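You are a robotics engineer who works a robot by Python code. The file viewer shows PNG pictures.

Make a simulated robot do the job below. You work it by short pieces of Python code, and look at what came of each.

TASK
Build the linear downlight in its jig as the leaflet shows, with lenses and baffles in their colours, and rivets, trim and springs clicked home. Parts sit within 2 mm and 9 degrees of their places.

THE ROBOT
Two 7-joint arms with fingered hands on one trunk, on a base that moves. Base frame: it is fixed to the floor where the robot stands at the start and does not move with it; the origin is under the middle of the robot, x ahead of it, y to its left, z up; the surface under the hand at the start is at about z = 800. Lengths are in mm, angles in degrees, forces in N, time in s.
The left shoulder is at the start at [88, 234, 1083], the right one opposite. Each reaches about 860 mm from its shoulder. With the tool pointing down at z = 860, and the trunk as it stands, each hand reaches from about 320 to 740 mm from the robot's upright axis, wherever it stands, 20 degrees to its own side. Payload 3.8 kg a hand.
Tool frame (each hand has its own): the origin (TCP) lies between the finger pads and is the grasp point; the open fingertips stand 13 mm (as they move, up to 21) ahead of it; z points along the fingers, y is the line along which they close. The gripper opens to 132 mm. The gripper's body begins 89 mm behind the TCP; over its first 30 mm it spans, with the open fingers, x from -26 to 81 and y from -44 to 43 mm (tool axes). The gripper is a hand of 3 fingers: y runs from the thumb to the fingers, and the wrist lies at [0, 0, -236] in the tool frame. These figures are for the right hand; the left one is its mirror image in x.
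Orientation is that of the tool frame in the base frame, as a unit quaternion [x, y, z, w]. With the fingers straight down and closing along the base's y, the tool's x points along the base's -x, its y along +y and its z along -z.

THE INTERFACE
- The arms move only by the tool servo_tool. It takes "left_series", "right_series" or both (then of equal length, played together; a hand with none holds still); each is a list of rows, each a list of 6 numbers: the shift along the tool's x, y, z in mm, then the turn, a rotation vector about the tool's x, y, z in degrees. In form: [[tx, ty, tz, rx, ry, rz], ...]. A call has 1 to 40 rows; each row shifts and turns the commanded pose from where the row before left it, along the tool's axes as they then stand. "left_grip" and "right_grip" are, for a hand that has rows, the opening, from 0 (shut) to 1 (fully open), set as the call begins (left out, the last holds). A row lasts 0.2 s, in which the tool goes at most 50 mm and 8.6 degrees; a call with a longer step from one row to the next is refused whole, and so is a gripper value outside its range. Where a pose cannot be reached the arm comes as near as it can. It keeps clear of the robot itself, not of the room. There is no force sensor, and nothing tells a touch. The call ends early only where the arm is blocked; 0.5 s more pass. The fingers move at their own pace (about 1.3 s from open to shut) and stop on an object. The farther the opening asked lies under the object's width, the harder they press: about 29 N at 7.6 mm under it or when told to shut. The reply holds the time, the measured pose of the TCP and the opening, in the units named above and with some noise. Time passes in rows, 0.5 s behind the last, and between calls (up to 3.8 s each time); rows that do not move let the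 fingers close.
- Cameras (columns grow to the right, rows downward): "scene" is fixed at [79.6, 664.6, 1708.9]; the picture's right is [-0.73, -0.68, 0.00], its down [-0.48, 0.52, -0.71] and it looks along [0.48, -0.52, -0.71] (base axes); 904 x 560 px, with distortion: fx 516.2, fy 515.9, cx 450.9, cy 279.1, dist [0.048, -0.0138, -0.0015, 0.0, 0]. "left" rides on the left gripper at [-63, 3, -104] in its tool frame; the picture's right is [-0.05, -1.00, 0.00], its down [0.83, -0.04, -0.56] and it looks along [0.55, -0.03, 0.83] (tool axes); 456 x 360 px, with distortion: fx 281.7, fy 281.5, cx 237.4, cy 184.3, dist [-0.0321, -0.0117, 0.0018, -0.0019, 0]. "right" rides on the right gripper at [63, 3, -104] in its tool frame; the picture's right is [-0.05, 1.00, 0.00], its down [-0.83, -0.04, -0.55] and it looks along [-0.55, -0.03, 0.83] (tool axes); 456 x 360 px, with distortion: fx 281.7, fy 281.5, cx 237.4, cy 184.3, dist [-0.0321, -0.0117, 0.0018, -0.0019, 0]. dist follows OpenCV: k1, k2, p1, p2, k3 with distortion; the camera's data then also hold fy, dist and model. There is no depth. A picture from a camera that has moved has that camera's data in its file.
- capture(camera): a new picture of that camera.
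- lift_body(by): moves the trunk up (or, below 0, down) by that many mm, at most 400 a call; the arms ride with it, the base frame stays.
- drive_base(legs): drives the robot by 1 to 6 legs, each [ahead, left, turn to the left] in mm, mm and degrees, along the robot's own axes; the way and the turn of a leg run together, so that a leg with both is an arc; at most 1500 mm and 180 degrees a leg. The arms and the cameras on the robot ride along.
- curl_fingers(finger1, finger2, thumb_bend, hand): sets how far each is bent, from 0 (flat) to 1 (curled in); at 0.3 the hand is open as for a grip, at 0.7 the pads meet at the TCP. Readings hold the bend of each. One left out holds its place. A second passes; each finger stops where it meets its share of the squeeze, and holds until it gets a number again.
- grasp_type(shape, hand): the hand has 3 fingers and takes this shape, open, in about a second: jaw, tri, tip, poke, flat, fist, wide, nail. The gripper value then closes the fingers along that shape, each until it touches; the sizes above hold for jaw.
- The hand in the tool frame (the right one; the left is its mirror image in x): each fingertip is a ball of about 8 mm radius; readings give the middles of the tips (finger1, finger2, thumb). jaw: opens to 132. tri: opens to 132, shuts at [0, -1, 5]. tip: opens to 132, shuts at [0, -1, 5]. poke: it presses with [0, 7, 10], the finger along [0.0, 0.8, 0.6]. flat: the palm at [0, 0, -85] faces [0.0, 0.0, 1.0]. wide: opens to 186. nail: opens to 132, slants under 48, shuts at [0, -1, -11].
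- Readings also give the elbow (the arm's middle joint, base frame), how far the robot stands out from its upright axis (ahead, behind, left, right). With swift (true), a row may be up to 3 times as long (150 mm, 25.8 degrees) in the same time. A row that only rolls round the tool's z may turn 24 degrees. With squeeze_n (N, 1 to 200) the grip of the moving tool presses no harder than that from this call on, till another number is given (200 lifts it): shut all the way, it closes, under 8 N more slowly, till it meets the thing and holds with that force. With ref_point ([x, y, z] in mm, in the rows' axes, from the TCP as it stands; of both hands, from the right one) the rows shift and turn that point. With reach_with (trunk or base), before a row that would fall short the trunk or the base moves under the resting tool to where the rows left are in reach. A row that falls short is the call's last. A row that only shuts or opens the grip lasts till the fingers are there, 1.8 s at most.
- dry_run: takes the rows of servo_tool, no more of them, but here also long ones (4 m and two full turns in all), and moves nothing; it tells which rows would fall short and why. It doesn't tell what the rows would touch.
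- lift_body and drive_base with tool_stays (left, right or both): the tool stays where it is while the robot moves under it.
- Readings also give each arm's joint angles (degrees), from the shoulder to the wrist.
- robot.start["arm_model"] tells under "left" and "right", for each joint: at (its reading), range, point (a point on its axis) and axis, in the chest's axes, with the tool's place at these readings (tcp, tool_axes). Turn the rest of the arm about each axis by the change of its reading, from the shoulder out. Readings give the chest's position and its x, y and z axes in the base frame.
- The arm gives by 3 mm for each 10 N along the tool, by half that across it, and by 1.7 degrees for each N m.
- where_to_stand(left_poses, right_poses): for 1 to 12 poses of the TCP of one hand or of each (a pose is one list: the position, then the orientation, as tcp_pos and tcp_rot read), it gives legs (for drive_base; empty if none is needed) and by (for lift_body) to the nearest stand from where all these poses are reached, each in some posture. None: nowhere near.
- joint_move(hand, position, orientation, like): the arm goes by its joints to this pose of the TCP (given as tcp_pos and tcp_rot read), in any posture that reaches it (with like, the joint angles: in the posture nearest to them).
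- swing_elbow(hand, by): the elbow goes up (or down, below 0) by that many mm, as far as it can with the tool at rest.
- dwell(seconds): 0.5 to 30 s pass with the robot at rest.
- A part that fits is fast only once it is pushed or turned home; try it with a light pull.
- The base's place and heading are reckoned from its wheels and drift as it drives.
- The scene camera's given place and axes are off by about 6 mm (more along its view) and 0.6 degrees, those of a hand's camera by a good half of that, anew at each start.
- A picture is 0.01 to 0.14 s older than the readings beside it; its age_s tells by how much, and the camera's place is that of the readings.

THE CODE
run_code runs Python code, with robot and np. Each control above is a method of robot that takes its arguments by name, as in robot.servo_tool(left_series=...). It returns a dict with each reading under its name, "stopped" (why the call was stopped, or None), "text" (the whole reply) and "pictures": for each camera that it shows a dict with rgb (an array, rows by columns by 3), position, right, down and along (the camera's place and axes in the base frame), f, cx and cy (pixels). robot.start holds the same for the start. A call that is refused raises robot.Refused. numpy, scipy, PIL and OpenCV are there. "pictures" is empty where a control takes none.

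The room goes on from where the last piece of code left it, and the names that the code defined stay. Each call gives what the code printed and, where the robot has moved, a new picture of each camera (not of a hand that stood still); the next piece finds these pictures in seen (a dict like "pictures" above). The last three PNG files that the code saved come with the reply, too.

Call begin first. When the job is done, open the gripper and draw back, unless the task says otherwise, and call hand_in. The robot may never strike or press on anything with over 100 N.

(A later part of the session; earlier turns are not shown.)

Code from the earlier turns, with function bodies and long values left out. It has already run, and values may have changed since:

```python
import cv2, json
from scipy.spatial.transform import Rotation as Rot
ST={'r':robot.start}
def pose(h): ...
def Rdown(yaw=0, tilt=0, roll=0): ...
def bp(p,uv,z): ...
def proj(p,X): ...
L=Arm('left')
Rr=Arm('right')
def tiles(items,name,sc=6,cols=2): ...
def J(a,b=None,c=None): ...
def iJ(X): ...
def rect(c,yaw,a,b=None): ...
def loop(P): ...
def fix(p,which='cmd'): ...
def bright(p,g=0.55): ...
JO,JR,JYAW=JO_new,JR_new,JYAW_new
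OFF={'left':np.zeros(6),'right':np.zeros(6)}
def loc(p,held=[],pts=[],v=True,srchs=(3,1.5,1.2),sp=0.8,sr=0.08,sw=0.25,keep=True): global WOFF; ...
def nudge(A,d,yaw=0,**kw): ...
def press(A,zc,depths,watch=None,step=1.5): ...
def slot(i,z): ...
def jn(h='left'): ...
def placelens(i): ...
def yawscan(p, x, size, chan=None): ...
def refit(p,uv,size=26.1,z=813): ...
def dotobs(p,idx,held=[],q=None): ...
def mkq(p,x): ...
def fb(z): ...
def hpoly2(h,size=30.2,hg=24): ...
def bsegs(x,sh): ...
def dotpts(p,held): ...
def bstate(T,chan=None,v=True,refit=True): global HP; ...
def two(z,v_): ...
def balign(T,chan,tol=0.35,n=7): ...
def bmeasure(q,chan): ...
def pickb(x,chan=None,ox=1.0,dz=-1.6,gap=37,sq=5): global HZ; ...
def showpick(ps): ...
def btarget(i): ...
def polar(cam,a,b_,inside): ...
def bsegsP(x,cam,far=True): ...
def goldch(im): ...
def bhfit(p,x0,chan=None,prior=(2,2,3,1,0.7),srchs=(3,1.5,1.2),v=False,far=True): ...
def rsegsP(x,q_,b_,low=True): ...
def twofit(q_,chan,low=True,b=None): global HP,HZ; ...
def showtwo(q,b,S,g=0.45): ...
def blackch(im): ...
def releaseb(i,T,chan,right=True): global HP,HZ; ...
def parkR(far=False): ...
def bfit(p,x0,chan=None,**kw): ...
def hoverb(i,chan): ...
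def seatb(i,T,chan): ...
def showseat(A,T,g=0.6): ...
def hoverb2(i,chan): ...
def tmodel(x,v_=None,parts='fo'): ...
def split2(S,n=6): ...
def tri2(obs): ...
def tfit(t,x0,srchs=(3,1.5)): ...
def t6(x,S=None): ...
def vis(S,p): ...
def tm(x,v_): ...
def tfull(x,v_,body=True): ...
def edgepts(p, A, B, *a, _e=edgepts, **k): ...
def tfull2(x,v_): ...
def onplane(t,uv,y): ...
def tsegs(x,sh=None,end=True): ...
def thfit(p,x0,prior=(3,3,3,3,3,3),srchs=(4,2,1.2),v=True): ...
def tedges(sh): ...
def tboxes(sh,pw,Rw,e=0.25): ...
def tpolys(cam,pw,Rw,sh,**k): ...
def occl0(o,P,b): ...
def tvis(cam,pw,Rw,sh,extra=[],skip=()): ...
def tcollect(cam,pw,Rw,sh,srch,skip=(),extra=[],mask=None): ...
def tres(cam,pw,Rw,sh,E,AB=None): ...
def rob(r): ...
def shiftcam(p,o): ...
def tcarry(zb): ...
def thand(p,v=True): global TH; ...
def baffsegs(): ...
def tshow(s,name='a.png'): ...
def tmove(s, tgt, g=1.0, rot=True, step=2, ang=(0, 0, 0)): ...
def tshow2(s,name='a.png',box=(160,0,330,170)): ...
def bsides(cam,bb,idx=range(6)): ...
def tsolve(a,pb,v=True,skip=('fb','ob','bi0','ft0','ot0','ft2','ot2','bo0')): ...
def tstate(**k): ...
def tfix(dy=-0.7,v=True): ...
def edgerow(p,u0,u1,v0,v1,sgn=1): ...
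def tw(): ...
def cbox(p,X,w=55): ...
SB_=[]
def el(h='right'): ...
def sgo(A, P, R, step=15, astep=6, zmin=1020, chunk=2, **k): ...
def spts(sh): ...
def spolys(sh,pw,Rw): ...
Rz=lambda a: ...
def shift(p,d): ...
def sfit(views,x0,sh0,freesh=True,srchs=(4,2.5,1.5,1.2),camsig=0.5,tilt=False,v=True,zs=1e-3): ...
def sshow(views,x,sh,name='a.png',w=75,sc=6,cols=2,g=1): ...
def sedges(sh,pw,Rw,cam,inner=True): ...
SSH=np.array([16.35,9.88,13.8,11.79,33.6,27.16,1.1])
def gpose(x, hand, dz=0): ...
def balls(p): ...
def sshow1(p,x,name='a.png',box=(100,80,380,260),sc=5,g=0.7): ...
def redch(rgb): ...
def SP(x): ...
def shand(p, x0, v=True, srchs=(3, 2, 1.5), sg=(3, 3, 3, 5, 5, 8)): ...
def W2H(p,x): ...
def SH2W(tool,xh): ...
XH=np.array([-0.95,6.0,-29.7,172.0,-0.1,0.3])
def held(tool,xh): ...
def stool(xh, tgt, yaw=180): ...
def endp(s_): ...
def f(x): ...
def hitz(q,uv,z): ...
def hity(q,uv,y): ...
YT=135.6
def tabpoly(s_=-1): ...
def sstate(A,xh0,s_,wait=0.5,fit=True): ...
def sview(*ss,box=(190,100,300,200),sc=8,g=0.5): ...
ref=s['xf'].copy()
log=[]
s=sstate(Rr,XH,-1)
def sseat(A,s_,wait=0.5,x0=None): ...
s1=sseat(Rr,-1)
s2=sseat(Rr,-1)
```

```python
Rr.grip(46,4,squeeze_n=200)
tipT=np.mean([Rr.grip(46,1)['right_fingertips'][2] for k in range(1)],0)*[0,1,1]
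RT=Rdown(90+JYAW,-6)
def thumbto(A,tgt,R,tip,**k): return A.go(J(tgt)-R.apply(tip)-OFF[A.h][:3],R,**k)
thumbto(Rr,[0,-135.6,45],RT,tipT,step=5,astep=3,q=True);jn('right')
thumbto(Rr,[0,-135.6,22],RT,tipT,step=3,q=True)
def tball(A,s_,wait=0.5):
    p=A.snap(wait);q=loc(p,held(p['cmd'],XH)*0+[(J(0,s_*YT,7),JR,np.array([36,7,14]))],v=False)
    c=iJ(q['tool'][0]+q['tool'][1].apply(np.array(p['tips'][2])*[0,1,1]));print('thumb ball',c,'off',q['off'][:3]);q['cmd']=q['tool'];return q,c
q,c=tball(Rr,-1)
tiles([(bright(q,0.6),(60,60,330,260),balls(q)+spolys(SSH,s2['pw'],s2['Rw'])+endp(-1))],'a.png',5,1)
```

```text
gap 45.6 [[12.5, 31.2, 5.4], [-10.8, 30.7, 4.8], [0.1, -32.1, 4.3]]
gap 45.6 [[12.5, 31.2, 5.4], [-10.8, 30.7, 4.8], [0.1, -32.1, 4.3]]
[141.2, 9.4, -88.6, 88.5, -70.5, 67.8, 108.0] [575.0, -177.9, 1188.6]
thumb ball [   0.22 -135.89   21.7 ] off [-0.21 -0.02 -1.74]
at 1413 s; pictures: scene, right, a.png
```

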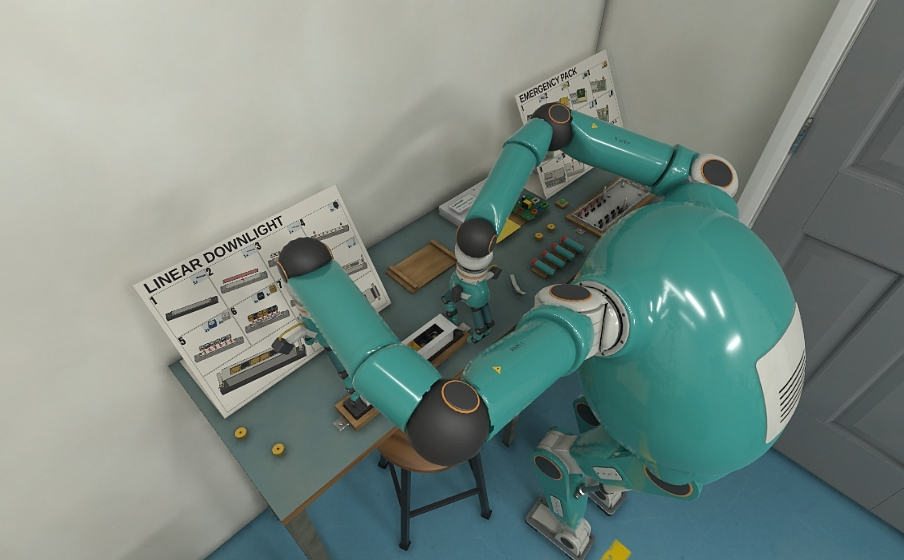

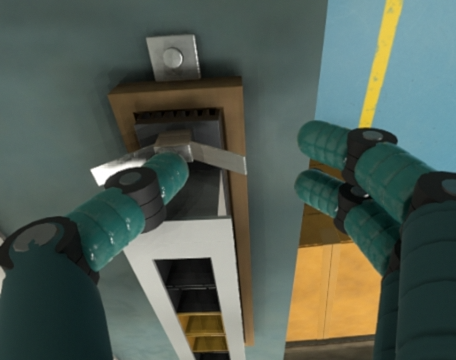

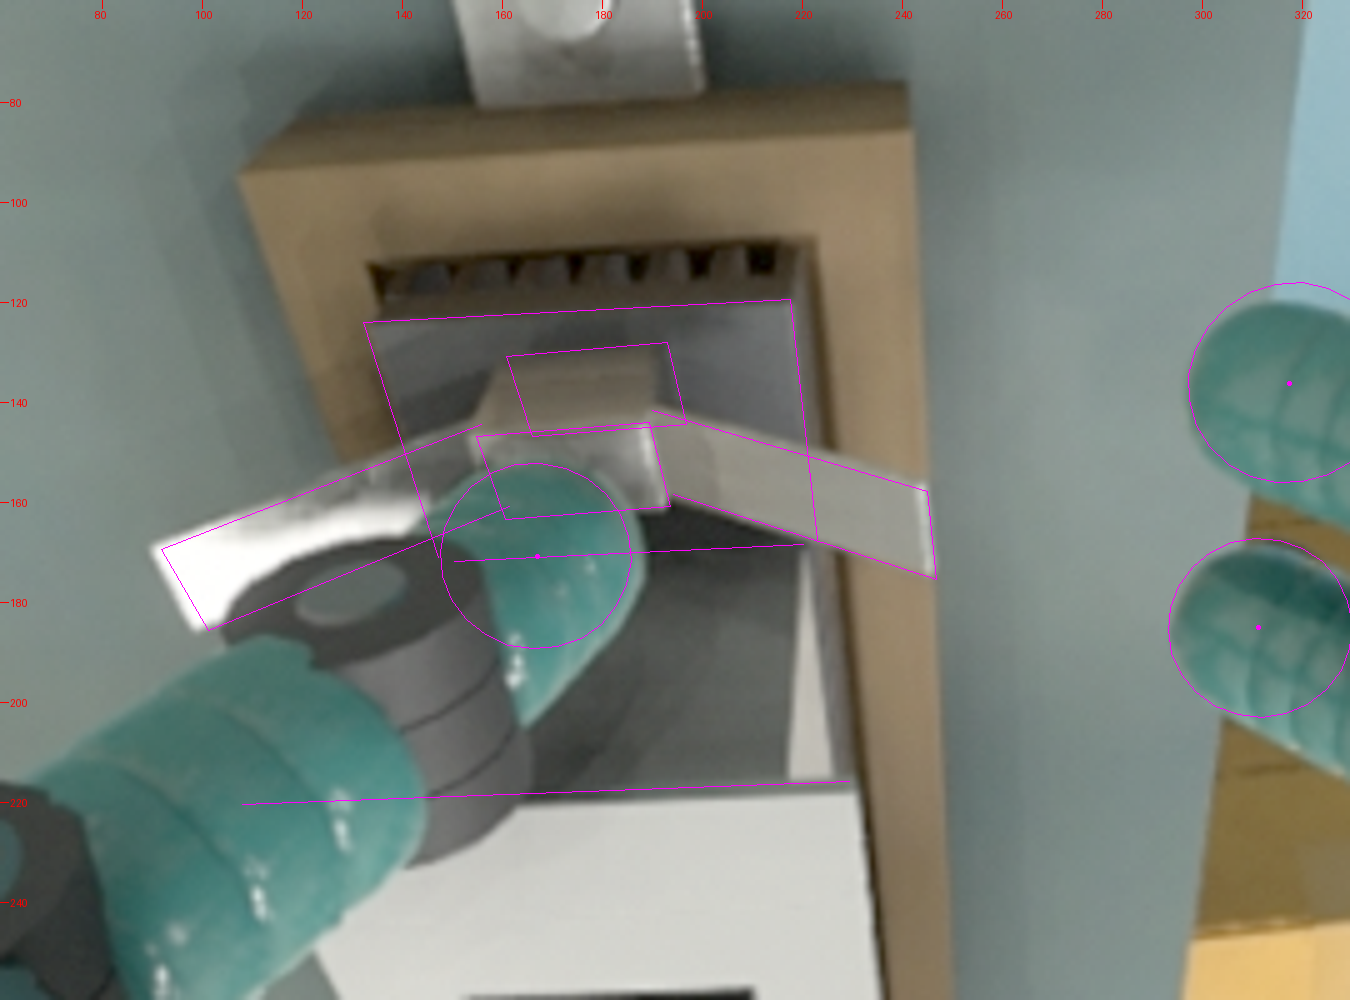

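```python
zc=Rr.p[2]-5.6;zup=Rr.p[2]
def w_():
    q,c=tball(Rr,-1,0);return q
o=press(Rr,zc,[0,2.5,5,7.5],w_)
tiles([(bright(q,0.6),(80,80,280,240)) for q in o],'a.png',4,2)
```

```text
depth 0 cmd z 853.8 meas-cmd [-0.62 -0.15  1.63] ~N 5 tips [[12.5, 31.2, 5.4], [-10.8, 30.7, 4.8], [0.1, -32.1, 4.3]] None
thumb ball [   0.33 -134.72   17.02] off [-0.05  1.17 -0.83]
depth 2.5 cmd z 851.3 meas-cmd [-0.32 -0.05  3.73] ~N 12 tips [[12.5, 31.2, 5.4], [-10.8, 30.7, 4.8], [0.3, -31.5, 4.4]] None
thumb ball [   0.17 -136.22   13.48] off [ 0.32 -0.33 -1.77]
depth 5 cmd z 848.8 meas-cmd [-0.52  0.05  6.23] ~N 21 tips [[12.5, 31.2, 5.4], [-10.8, 30.7, 4.8], [-0.1, -31.6, 4.0]] None
thumb ball [  -0.1  -135.69   10.98] off [-0.02  0.32 -2.16]
depth 7.5 cmd z 846.3 meas-cmd [-0.02 -0.35  8.13] ~N 27 tips [[12.5, 31.2, 5.4], [-10.8, 30.7, 4.8], [-0.1, -31.6, 4.0]] None
thumb ball [  -0.14 -135.5    10.35] off [-0.05  0.53 -0.31]
at 1418 s; pictures: scene, right, a.png
```

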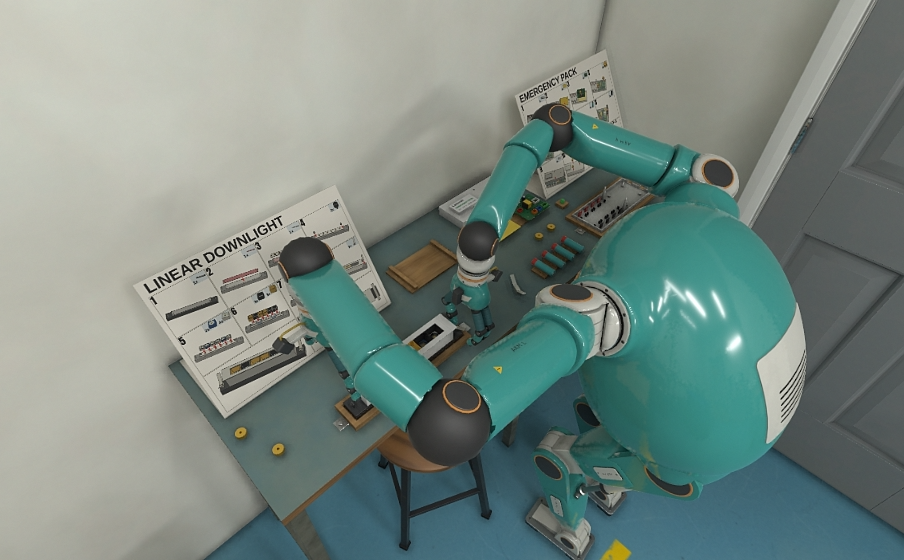

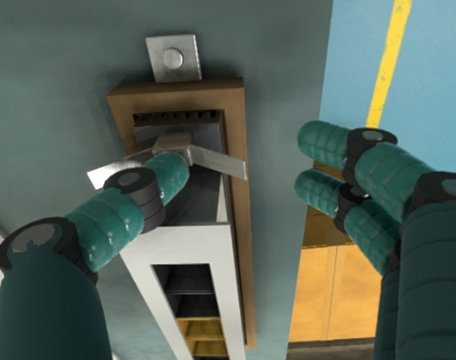

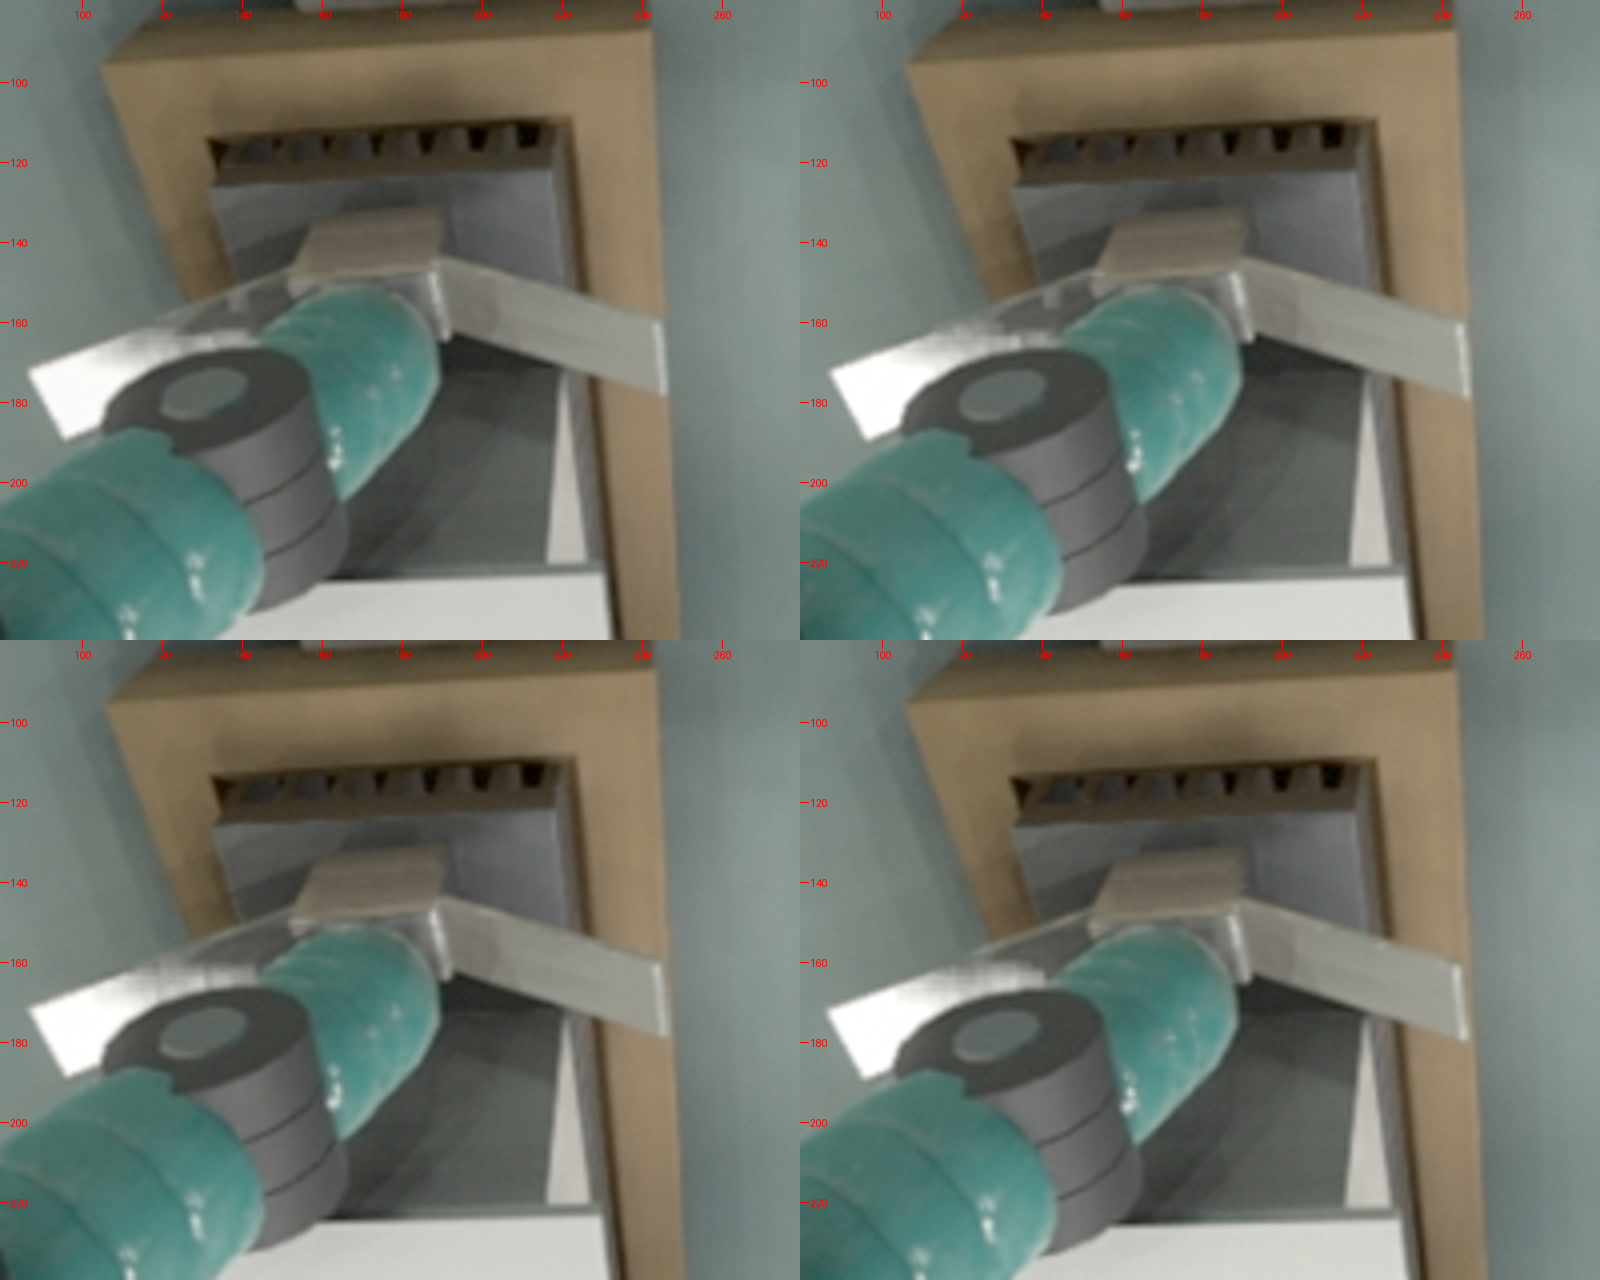

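```python
Rr.go([Rr.p[0],Rr.p[1],zup],step=2,learn=False,q=True)
nudge(Rr,[0,0,26],step=5)
Rr.grip(84,4)
P_,R_=stool(XH*[0,1,1,1,1,1],[0,-135.6,-6.2]);P_=P_-OFF['right'][:3]
Rr.go(P_+[0,0,25],R_,step=6,astep=3,q=True)
s3=sseat(Rr,-1)
hd=s3['Rw'].as_euler('ZYX',degrees=True)[0]
P_,R_=gpose(np.r_[s3['pw'][:2],J(0,0,-6.2)[2],hd],'right');P_=P_-s3['q']['off'][:3]
Rr.go(P_,R_,step=4,q=True);jn('right')
s4=sseat(Rr,-1)
q=dict(s4['q']);q['cmd']=q['tool']
tiles([(bright(q,0.6),(100,80,380,260),balls(q)+spolys(SSH,s4['pw'],s4['Rw'])+endp(-1))],'a.png',5,1)
```

```text
gap 81.9 [[11.3, 50.7, 5.1], [-11.5, 49.3, 6.2], [-0.2, -51.2, 3.6]]
spring foot [-0.96  0.24 -7.18] ang [-177.68   -0.92    2.86] off [-0.43  0.81 -0.96]
[137.7, 5.6, -90.4, 78.8, -70.3, 74.2, 90.9] [575.3, -163.6, 1166.8]
spring foot [-0.66 -0.14 -6.5 ] ang [-177.74   -0.45    3.57] off [-0.26  0.91 -0.89]
at 1427 s; pictures: scene, right, a.png
```

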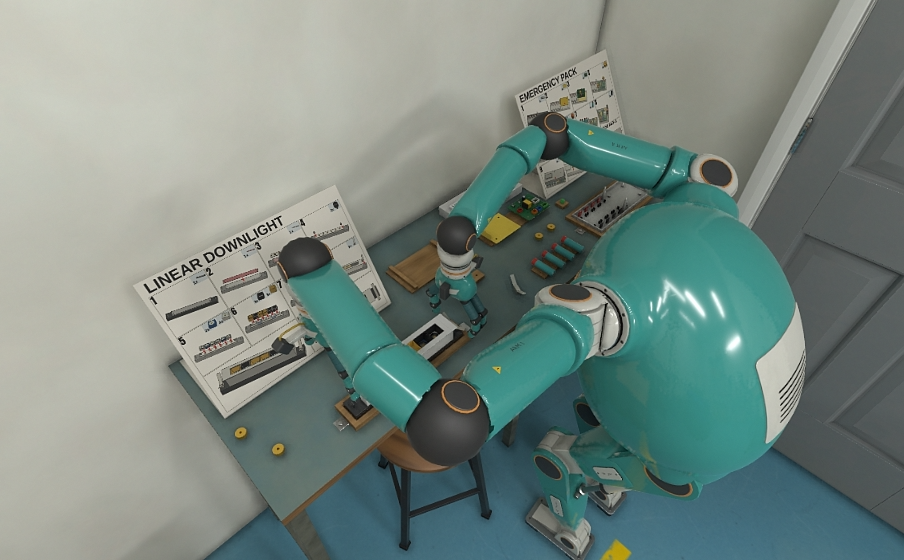

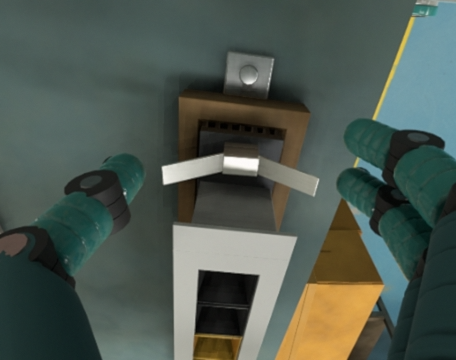

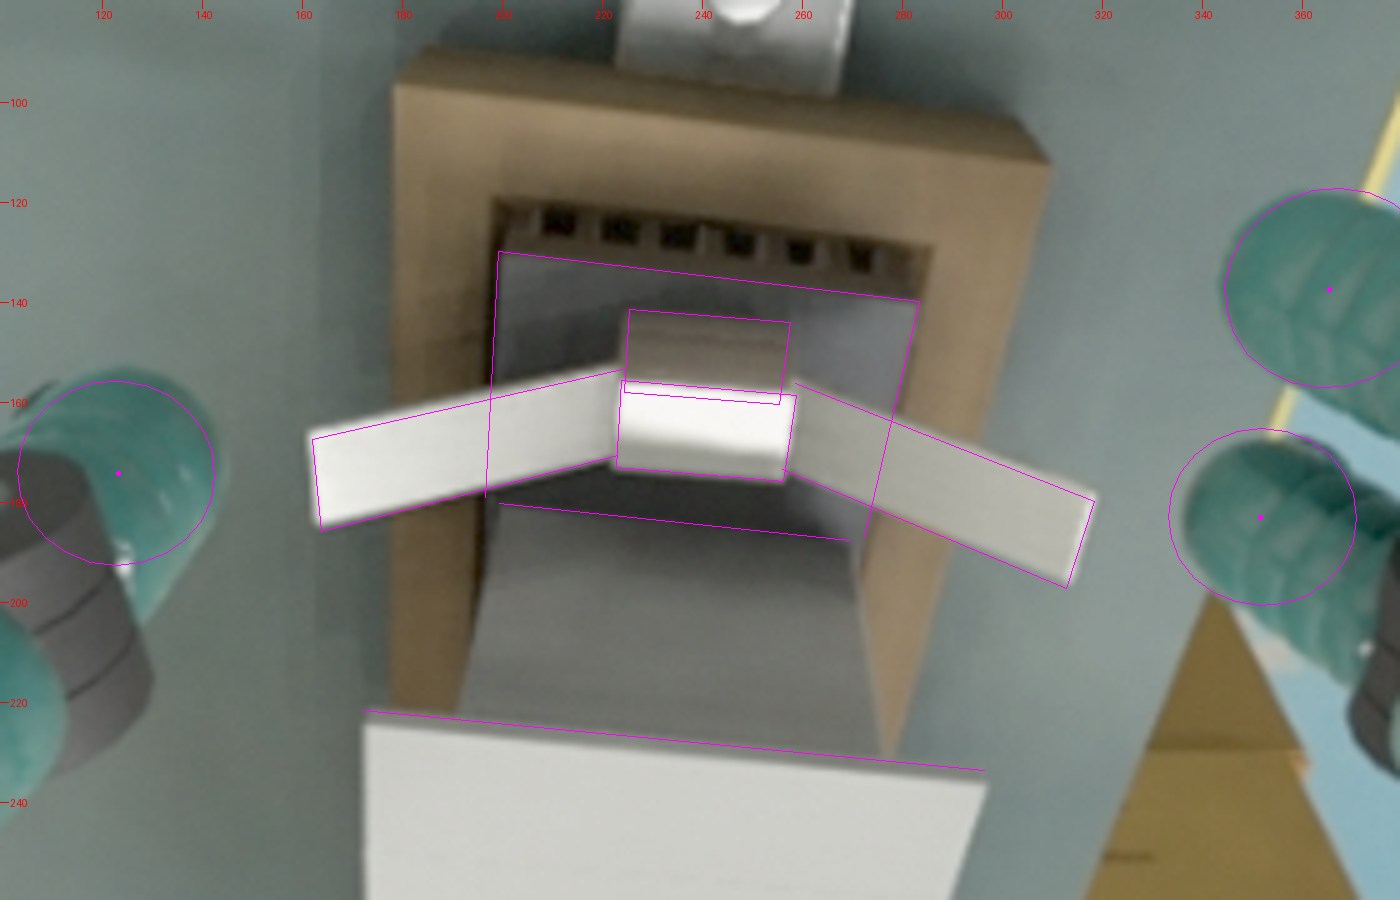

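```python
def track(p0,p1,box):
    u0,v0,u1,v1=box;a=cv2.cvtColor(p0['rgb'],cv2.COLOR_RGB2GRAY).astype(np.float32);b=cv2.cvtColor(p1['rgb'],cv2.COLOR_RGB2GRAY).astype(np.float32)
    r=cv2.matchTemplate(b[v0-8:v1+8,u0-8:u1+8],a[v0:v1,u0:u1],cv2.TM_CCOEFF_NORMED);j,i=np.unravel_index(r.argmax(),r.shape)
    sub=lambda m,c,p_:0.5*(m-p_)/(m-2*c+p_)
    if 0<i<16 and 0<j<16: return np.round([i-8+sub(r[j,i-1],r[j,i],r[j,i+1]),j-8+sub(r[j-1,i],r[j,i],r[j+1,i])],2)
    return np.array([i-8,j-8])
nudge(Rr,[1.0,0,0],step=1)
Rr.grip(72,3,squeeze_n=5);Rr.grip(61,5,squeeze_n=5)
t0=Rr.snap();TS=[t0]
BX={'block':(220,150,266,180),'base end':(192,126,222,146),'flange':(166,214,200,240),'wood':(290,98,320,122)}
for k in range(4):
    nudge(Rr,[0,0,1.0],step=0.5);t_=Rr.snap();TS.append(t_)
    print({n:track(t0,t_,b).tolist() for n,b in BX.items()},pose('right')[0]-Rr.p)
tiles([(bright(p,0.6),(140,80,340,250)) for p in (t0,TS[-1])],'a.png',5,2)
```

```text
gap 70.5 [[11.5, 43.0, 4.8], [-11.5, 43.4, 4.8], [0.1, -43.5, 3.8]]
gap 61.8 [[12.5, 36.9, 4.9], [-12.1, 40.0, 5.0], [-0.3, -39.9, 3.5]]
{'block': [-0.23, -0.76], 'base end': [0.01, -0.71], 'flange': [0.06, -1.22], 'wood': [-0.01, -0.21]} [-0.99  0.68 -1.92]
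{'block': [0.4, -1.77], 'base end': [0.85, -1.7], 'flange': [0.81, -2.64], 'wood': [0.31, -1.29]} [-0.19  0.68 -0.42]
{'block': [0.41, -4.28], 'base end': [1.1, -3.38], 'flange': [1.95, -6.28], 'wood': [-0.94, -2.99]} [-0.49 -1.32 -0.72]
{'block': [0.27, -5.14], 'base end': [1.31, -3.97], 'flange': [2, -8], 'wood': [-0.84, -3.36]} [0.81 0.48 0.38]
at 1437 s; pictures: scene, right, a.png
```

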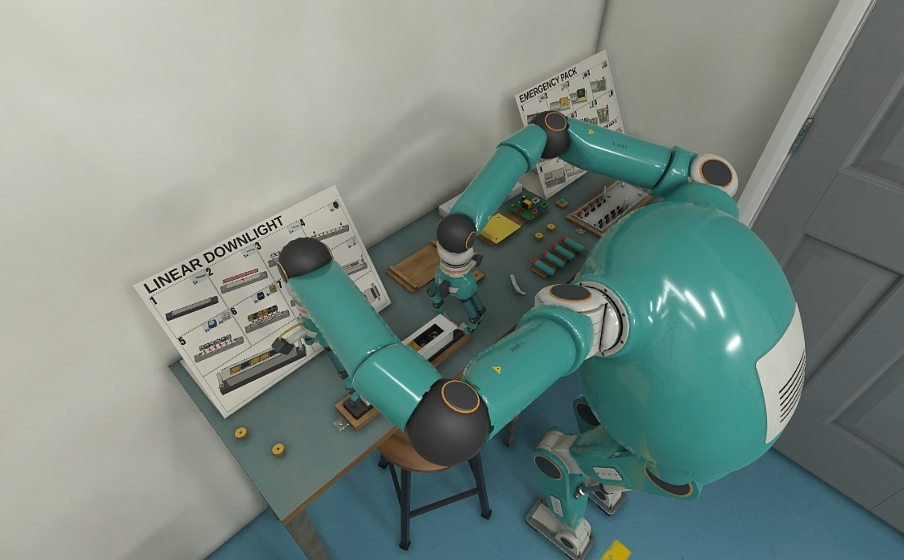

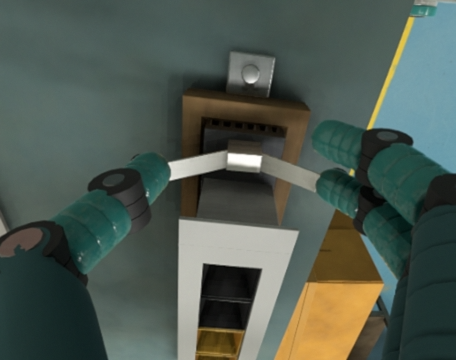

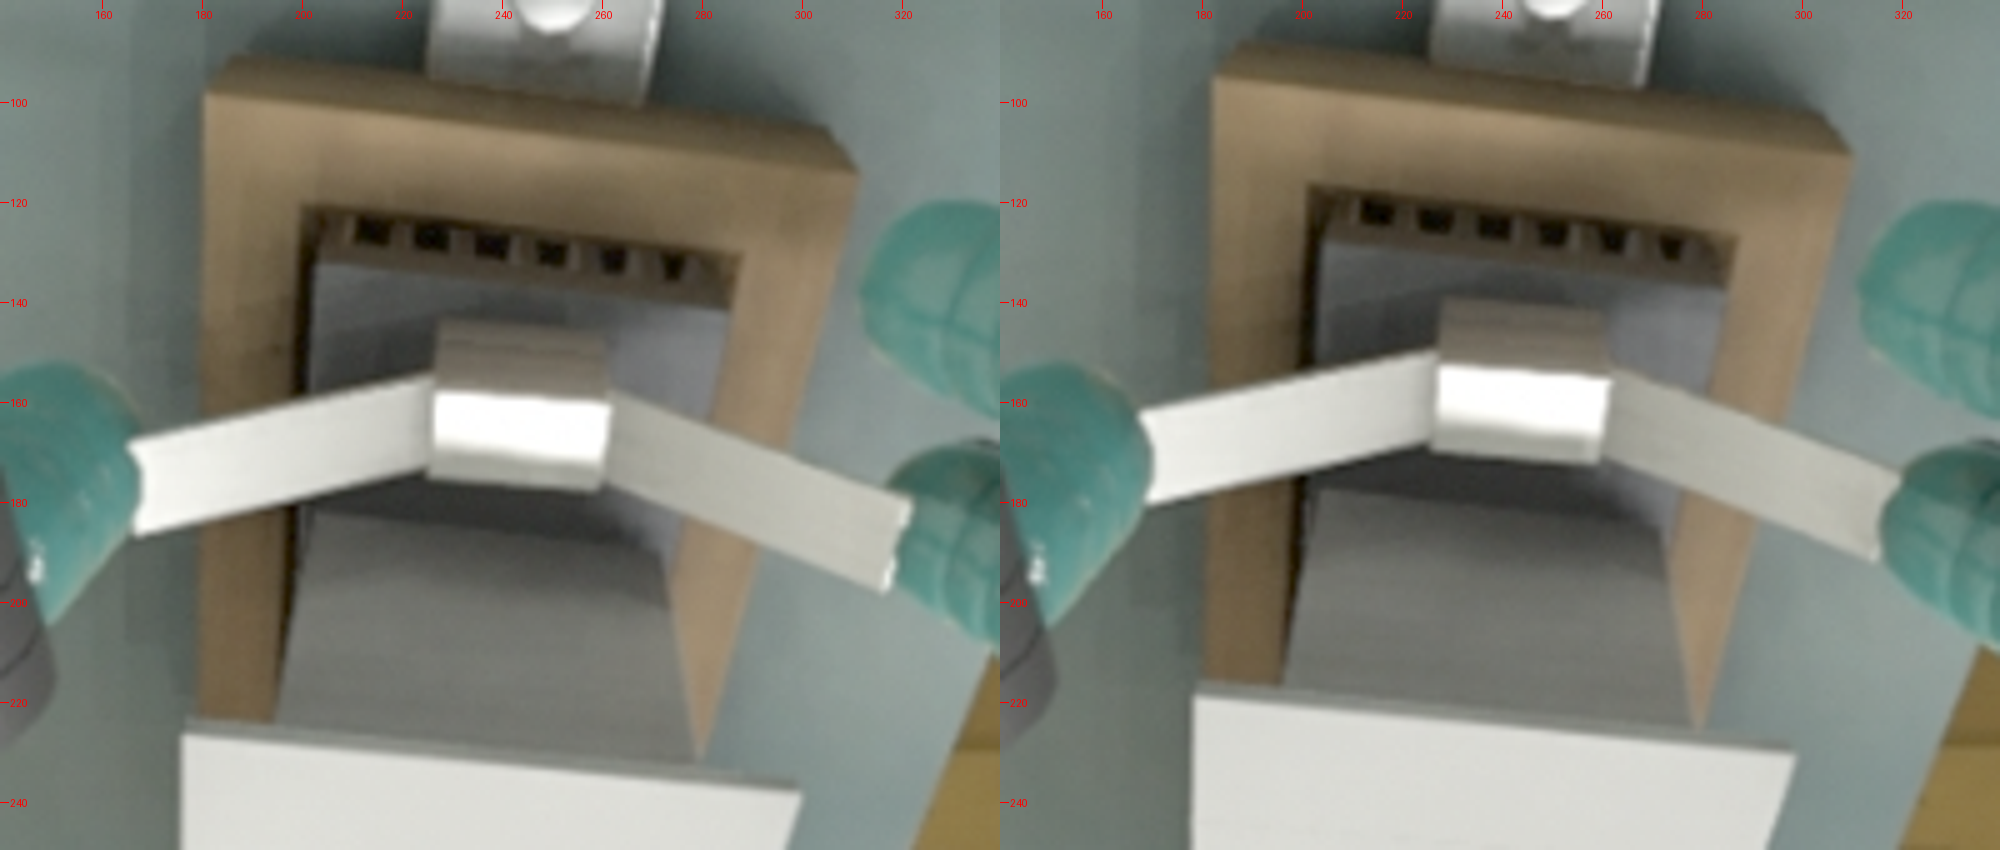

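```python
Rr.grip(70,3);Rr.grip(86,3,squeeze_n=200)
nudge(Rr,[0,0,25],step=5)
s5=sseat(Rr,-1)
Rr.go(Rr.p+[0,-10,50],q=True,step=12)
sgo(Rr,[610,0,980],Rdown(70,0),step=20,grip=1.0)
sgo(Rr,[630,-170,1000],Rdown(55,0),step=20)
sgo(Rr,[620,-340,1010],Rdown(40,0),step=20)
print(ST['r']['stands out'])
```

```text
gap 69.3 [[12.2, 41.6, 4.8], [-11.7, 43.8, 4.9], [-0.2, -45.1, 3.7]]
gap 83.6 [[12.0, 49.5, 4.5], [-11.8, 50.8, 4.7], [0.4, -51.6, 4.1]]
spring foot [-0.7  -0.07 -6.88] ang [-177.78   -0.56    2.96] off [-0.4   0.55 -0.84]
r cmd [609.99   0.04 979.97] meas-cmd [ 0.11  1.66 -0.67] rot [ 0.25  0.04 -0.35] gap 130.6 t 1446.5
[144.4, 32.5, -87.8, 95.5, -61.2, 80.9, 110.3] [585.1, -297.7, 1251.8]
r cmd [ 629.99 -169.96  999.94] meas-cmd [-0.59  1.96 -0.84] rot [0.3  0.16 0.18] gap 130.6 t 1450.7
[144.7, 62.0, -91.8, 113.7, -60.1, 83.2, 113.0] [544.6, -456.8, 1254.5]
r cmd [ 619.91 -340.   1009.97] meas-cmd [-1.11  0.6   0.23] rot [0.32 0.12 0.14] gap 130.6 t 1455.0
[142.3, 91.4, -92.0, 121.7, -62.5, 92.7, 108.9] [442.6, -582.7, 1220.0]
[467.0, 280.0, 607.0, 566.0]
at 1455 s; pictures: scene, right
```

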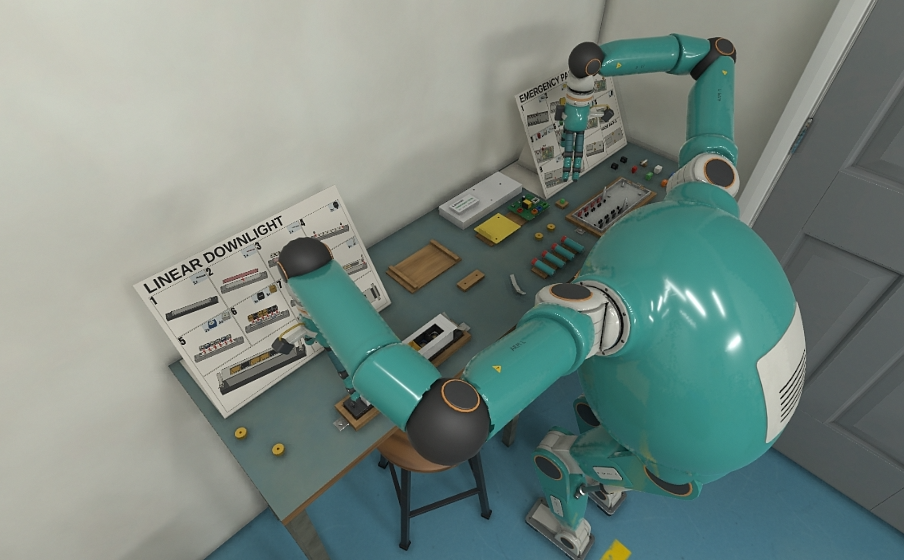

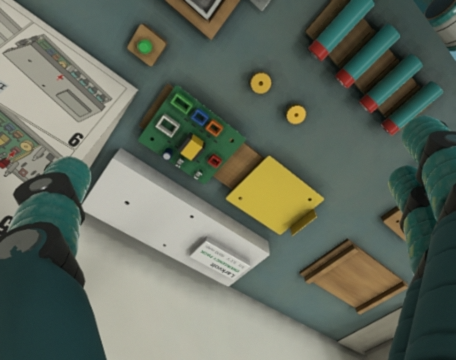

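```python
p=SB_[0]
tiles([(p,cbox(p,[545,-85,815],90))],'b.png',5,1)
g=p['rgb'][...,0].astype(float);u=proj(p,np.array([545,-85,818.]));m=np.zeros(g.shape,bool);m[max(int(u[1])-45,0):int(u[1])+45,int(u[0])-85:int(u[0])+85]=True
vv,uu=np.nonzero((g>130)&m);W=np.array([bp(p,(a,b),819.) for a,b in zip(uu,vv)]);c=W.mean(0);ev=np.linalg.svd(W-c,full_matrices=False)[2][0]
hd=np.degrees(np.arctan2(ev[1],ev[0]))%180;print(c,hd)
xsB=sfit([p],[c[0],c[1],799.5,hd,0,0],SSH,freesh=False,camsig=1e-3,srchs=(6,4,2.5,1.5))
sshow([p],xsB,SSH,w=90,sc=5,g=0.7)
xB=xsB[:6].copy();P_,R_=gpose(xB,'left',60);print(P_,L.dry(P_,R_));jn('left')
```

```text
[541.35 -69.01 819.  ] 152.97222313302535
pose [541.58 -68.53 799.5  153.05   0.     0.  ] shape [16.35  9.88 13.8  11.79 33.6  27.16  1.1 ] cams [-0. -0.  0.] n 124 med 0.24
[544.61 -63.33 889.6 ] every row is in reach
[100.9, 124.7, -68.2, 108.9, -68.1, 93.2, 8.8] [279.4, 448.6, 1190.3]
at 1455 s; pictures: scene, b.png, a.png
```

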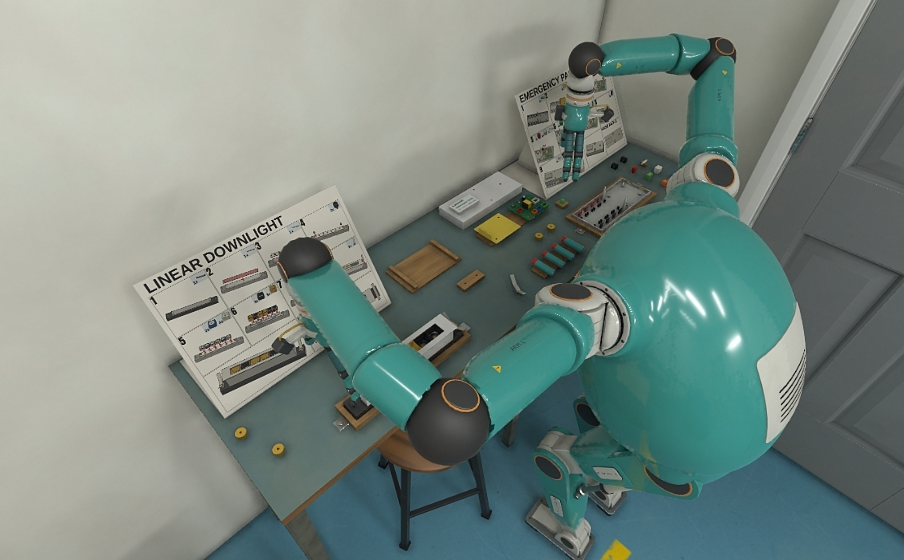

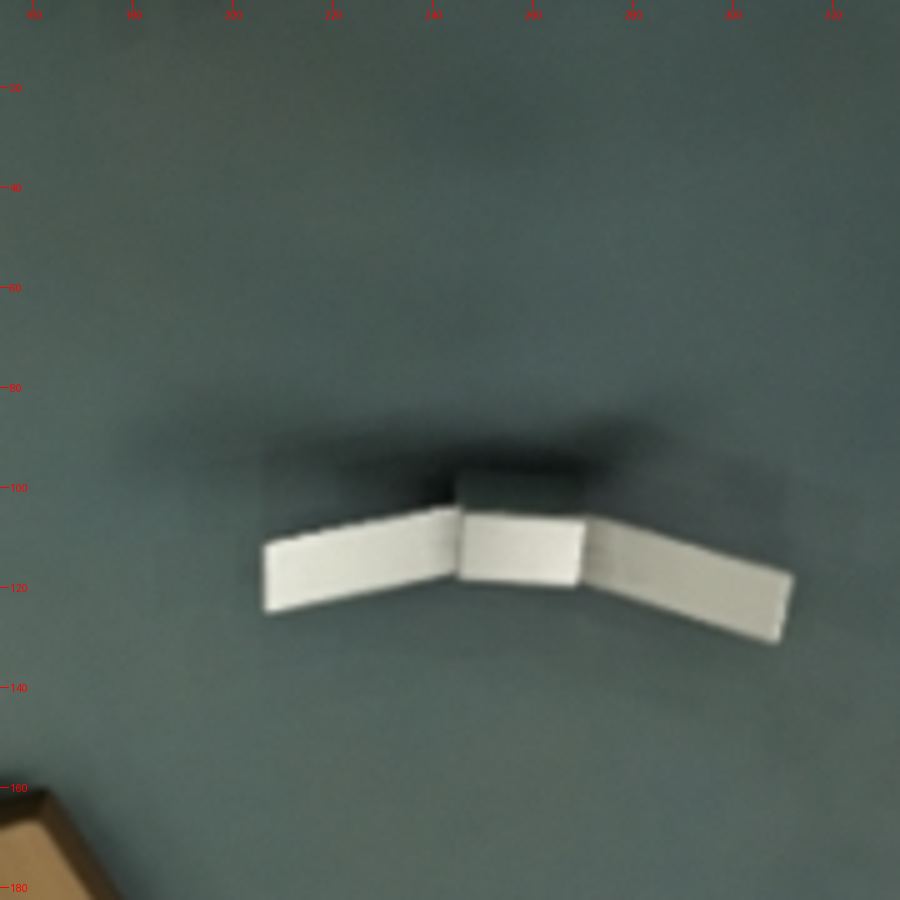

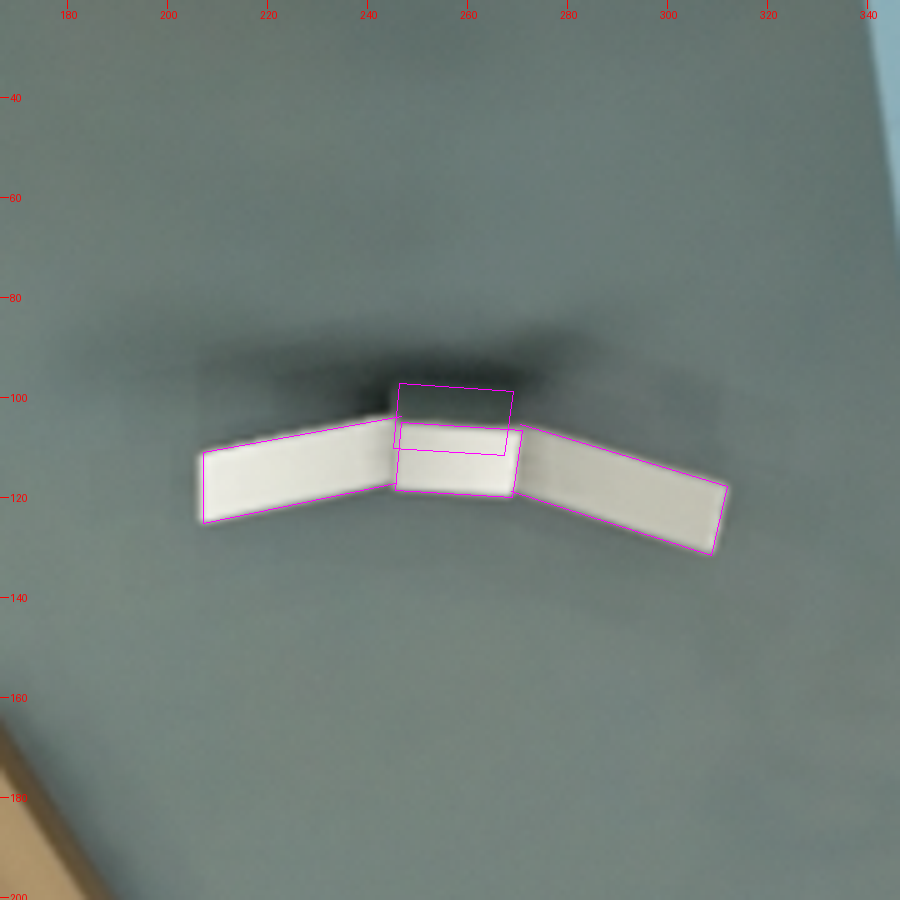

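```python
sgo(L,[610,200,985],Rdown(75),step=25)
sgo(L,[575,0,960],Rdown(60),step=20)
L.grip(82,3,squeeze_n=200)
P_,R_=gpose(xB,'left',30)
sgo(L,P_+[0,0,50],R_,step=15)
sgo(L,P_,R_,step=10)
pa=fix(L.snap())
xs1=sfit([pa],xB,SSH,freesh=False,camsig=1e-3,zs=2,srchs=(7,4,2.5,1.5))
sshow1(pa,xs1)
```

```text
l cmd [610.01 200.   985.  ] meas-cmd [-0.21 -0.   -0.7 ] rot [ 0.22  0.45 -0.11] gap 131.1 t 1459.0
[107.5, 95.6, -55.9, 124.1, -67.1, 99.7, 43.0] [436.3, 434.1, 1159.3]
l cmd [575.04  -0.03 959.92] meas-cmd [ 0.86 -0.67 -1.72] rot [0.54 0.19 0.25] gap 131.1 t 1464.1
[119.7, 59.6, -62.6, 127.1, -70.4, 96.7, 67.1] [587.0, 290.7, 1153.0]
gap 82.1 [[-12.1, 48.0, 5.3], [12.5, 49.0, 5.0], [-0.4, -50.1, 3.2]]
l cmd [544.67 -63.36 909.58] meas-cmd [ 1.13 -0.44 -0.38] rot [0.09 0.3  0.07] gap 81.9 t 1468.3
[119.0, 46.3, -68.4, 127.8, -78.1, 91.7, 73.6] [613.0, 227.3, 1129.3]
l cmd [544.7  -63.32 859.52] meas-cmd [ 1.6   0.12 -1.42] rot [0.14 0.21 0.07] gap 81.9 t 1470.7
[113.7, 44.8, -73.1, 129.1, -86.3, 89.0, 74.4] [619.2, 226.9, 1097.9]
pose [540.9  -71.16 799.61 153.54   0.    -0.  ] shape [16.35  9.88 13.8  11.79 33.6  27.16  1.1 ] cams [ 0.  0. -0.] n 149 med 0.16
at 1471 s; pictures: scene, left, a.png
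```

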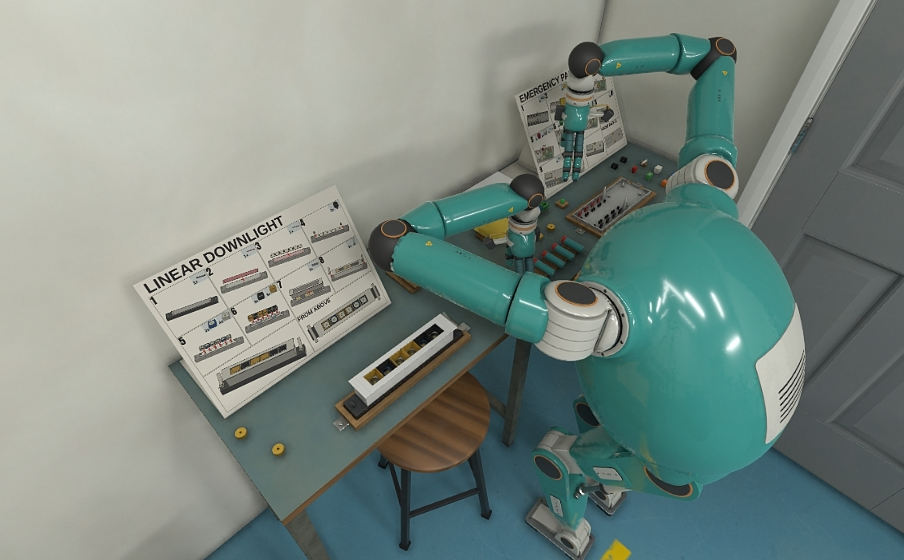

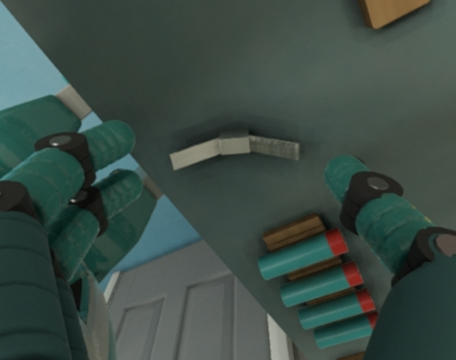

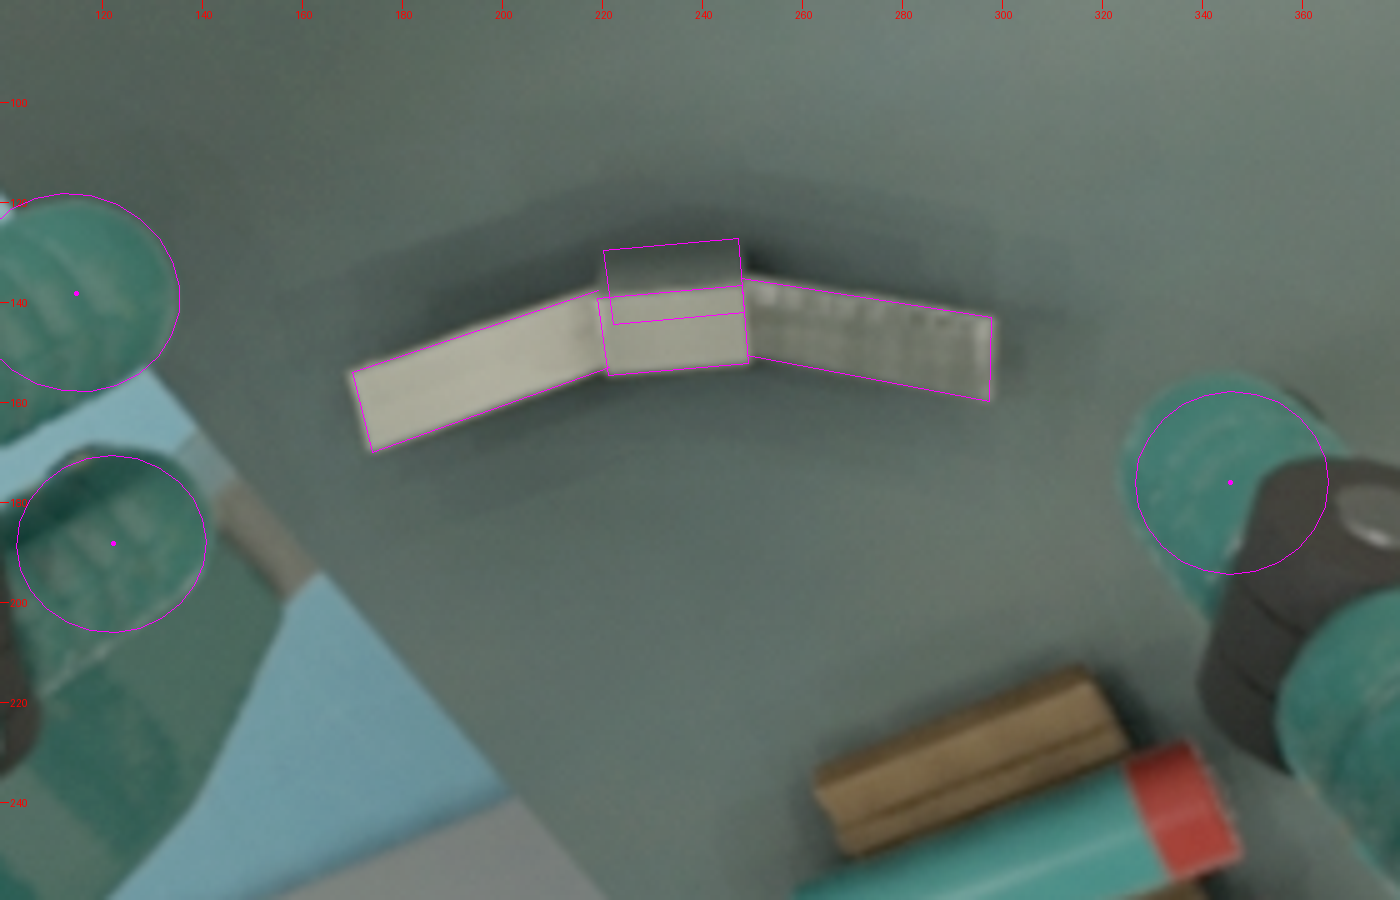

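```python
xB=xs1[:6].copy()
P_,R_=gpose(xB,'left',-0.5)
sgo(L,P_+[0,0,12],R_,step=6)
sgo(L,P_,R_,step=4)
pa=fix(L.snap())
xs1=sfit([pa],xB,SSH,freesh=False,camsig=1e-3,zs=2)
print('wanted',gpose(xs1,'left',-0.5)[0]-L.p,'in hand',W2H(pa,xs1[:6]))
sshow1(pa,xs1)
```

```text
l cmd [543.93 -65.92 841.19] meas-cmd [ 0.77  0.52 -0.69] rot [-0.16  0.3   0.09] gap 81.9 t 1472.8
[112.0, 43.7, -74.8, 129.0, -89.3, 88.1, 75.4] [620.0, 223.5, 1084.9]
l cmd [543.94 -65.95 829.17] meas-cmd [ 0.36 -0.05  0.03] rot [-0.01  0.25  0.09] gap 81.9 t 1474.2
[110.8, 43.4, -75.9, 129.0, -91.3, 87.5, 75.4] [617.6, 223.5, 1076.1]
pose [541.02 -71.23 799.77 153.45   0.    -0.  ] shape [16.35  9.88 13.8  11.79 33.6  27.16  1.1 ] cams [ 0.  0. -0.] n 181 med 0.24
wanted [ 0.08 -0.06  0.21] in hand [   0.6    -6.01  -29.39 -171.99    0.01    0.  ]
at 1475 s; pictures: scene, left, a.png
```

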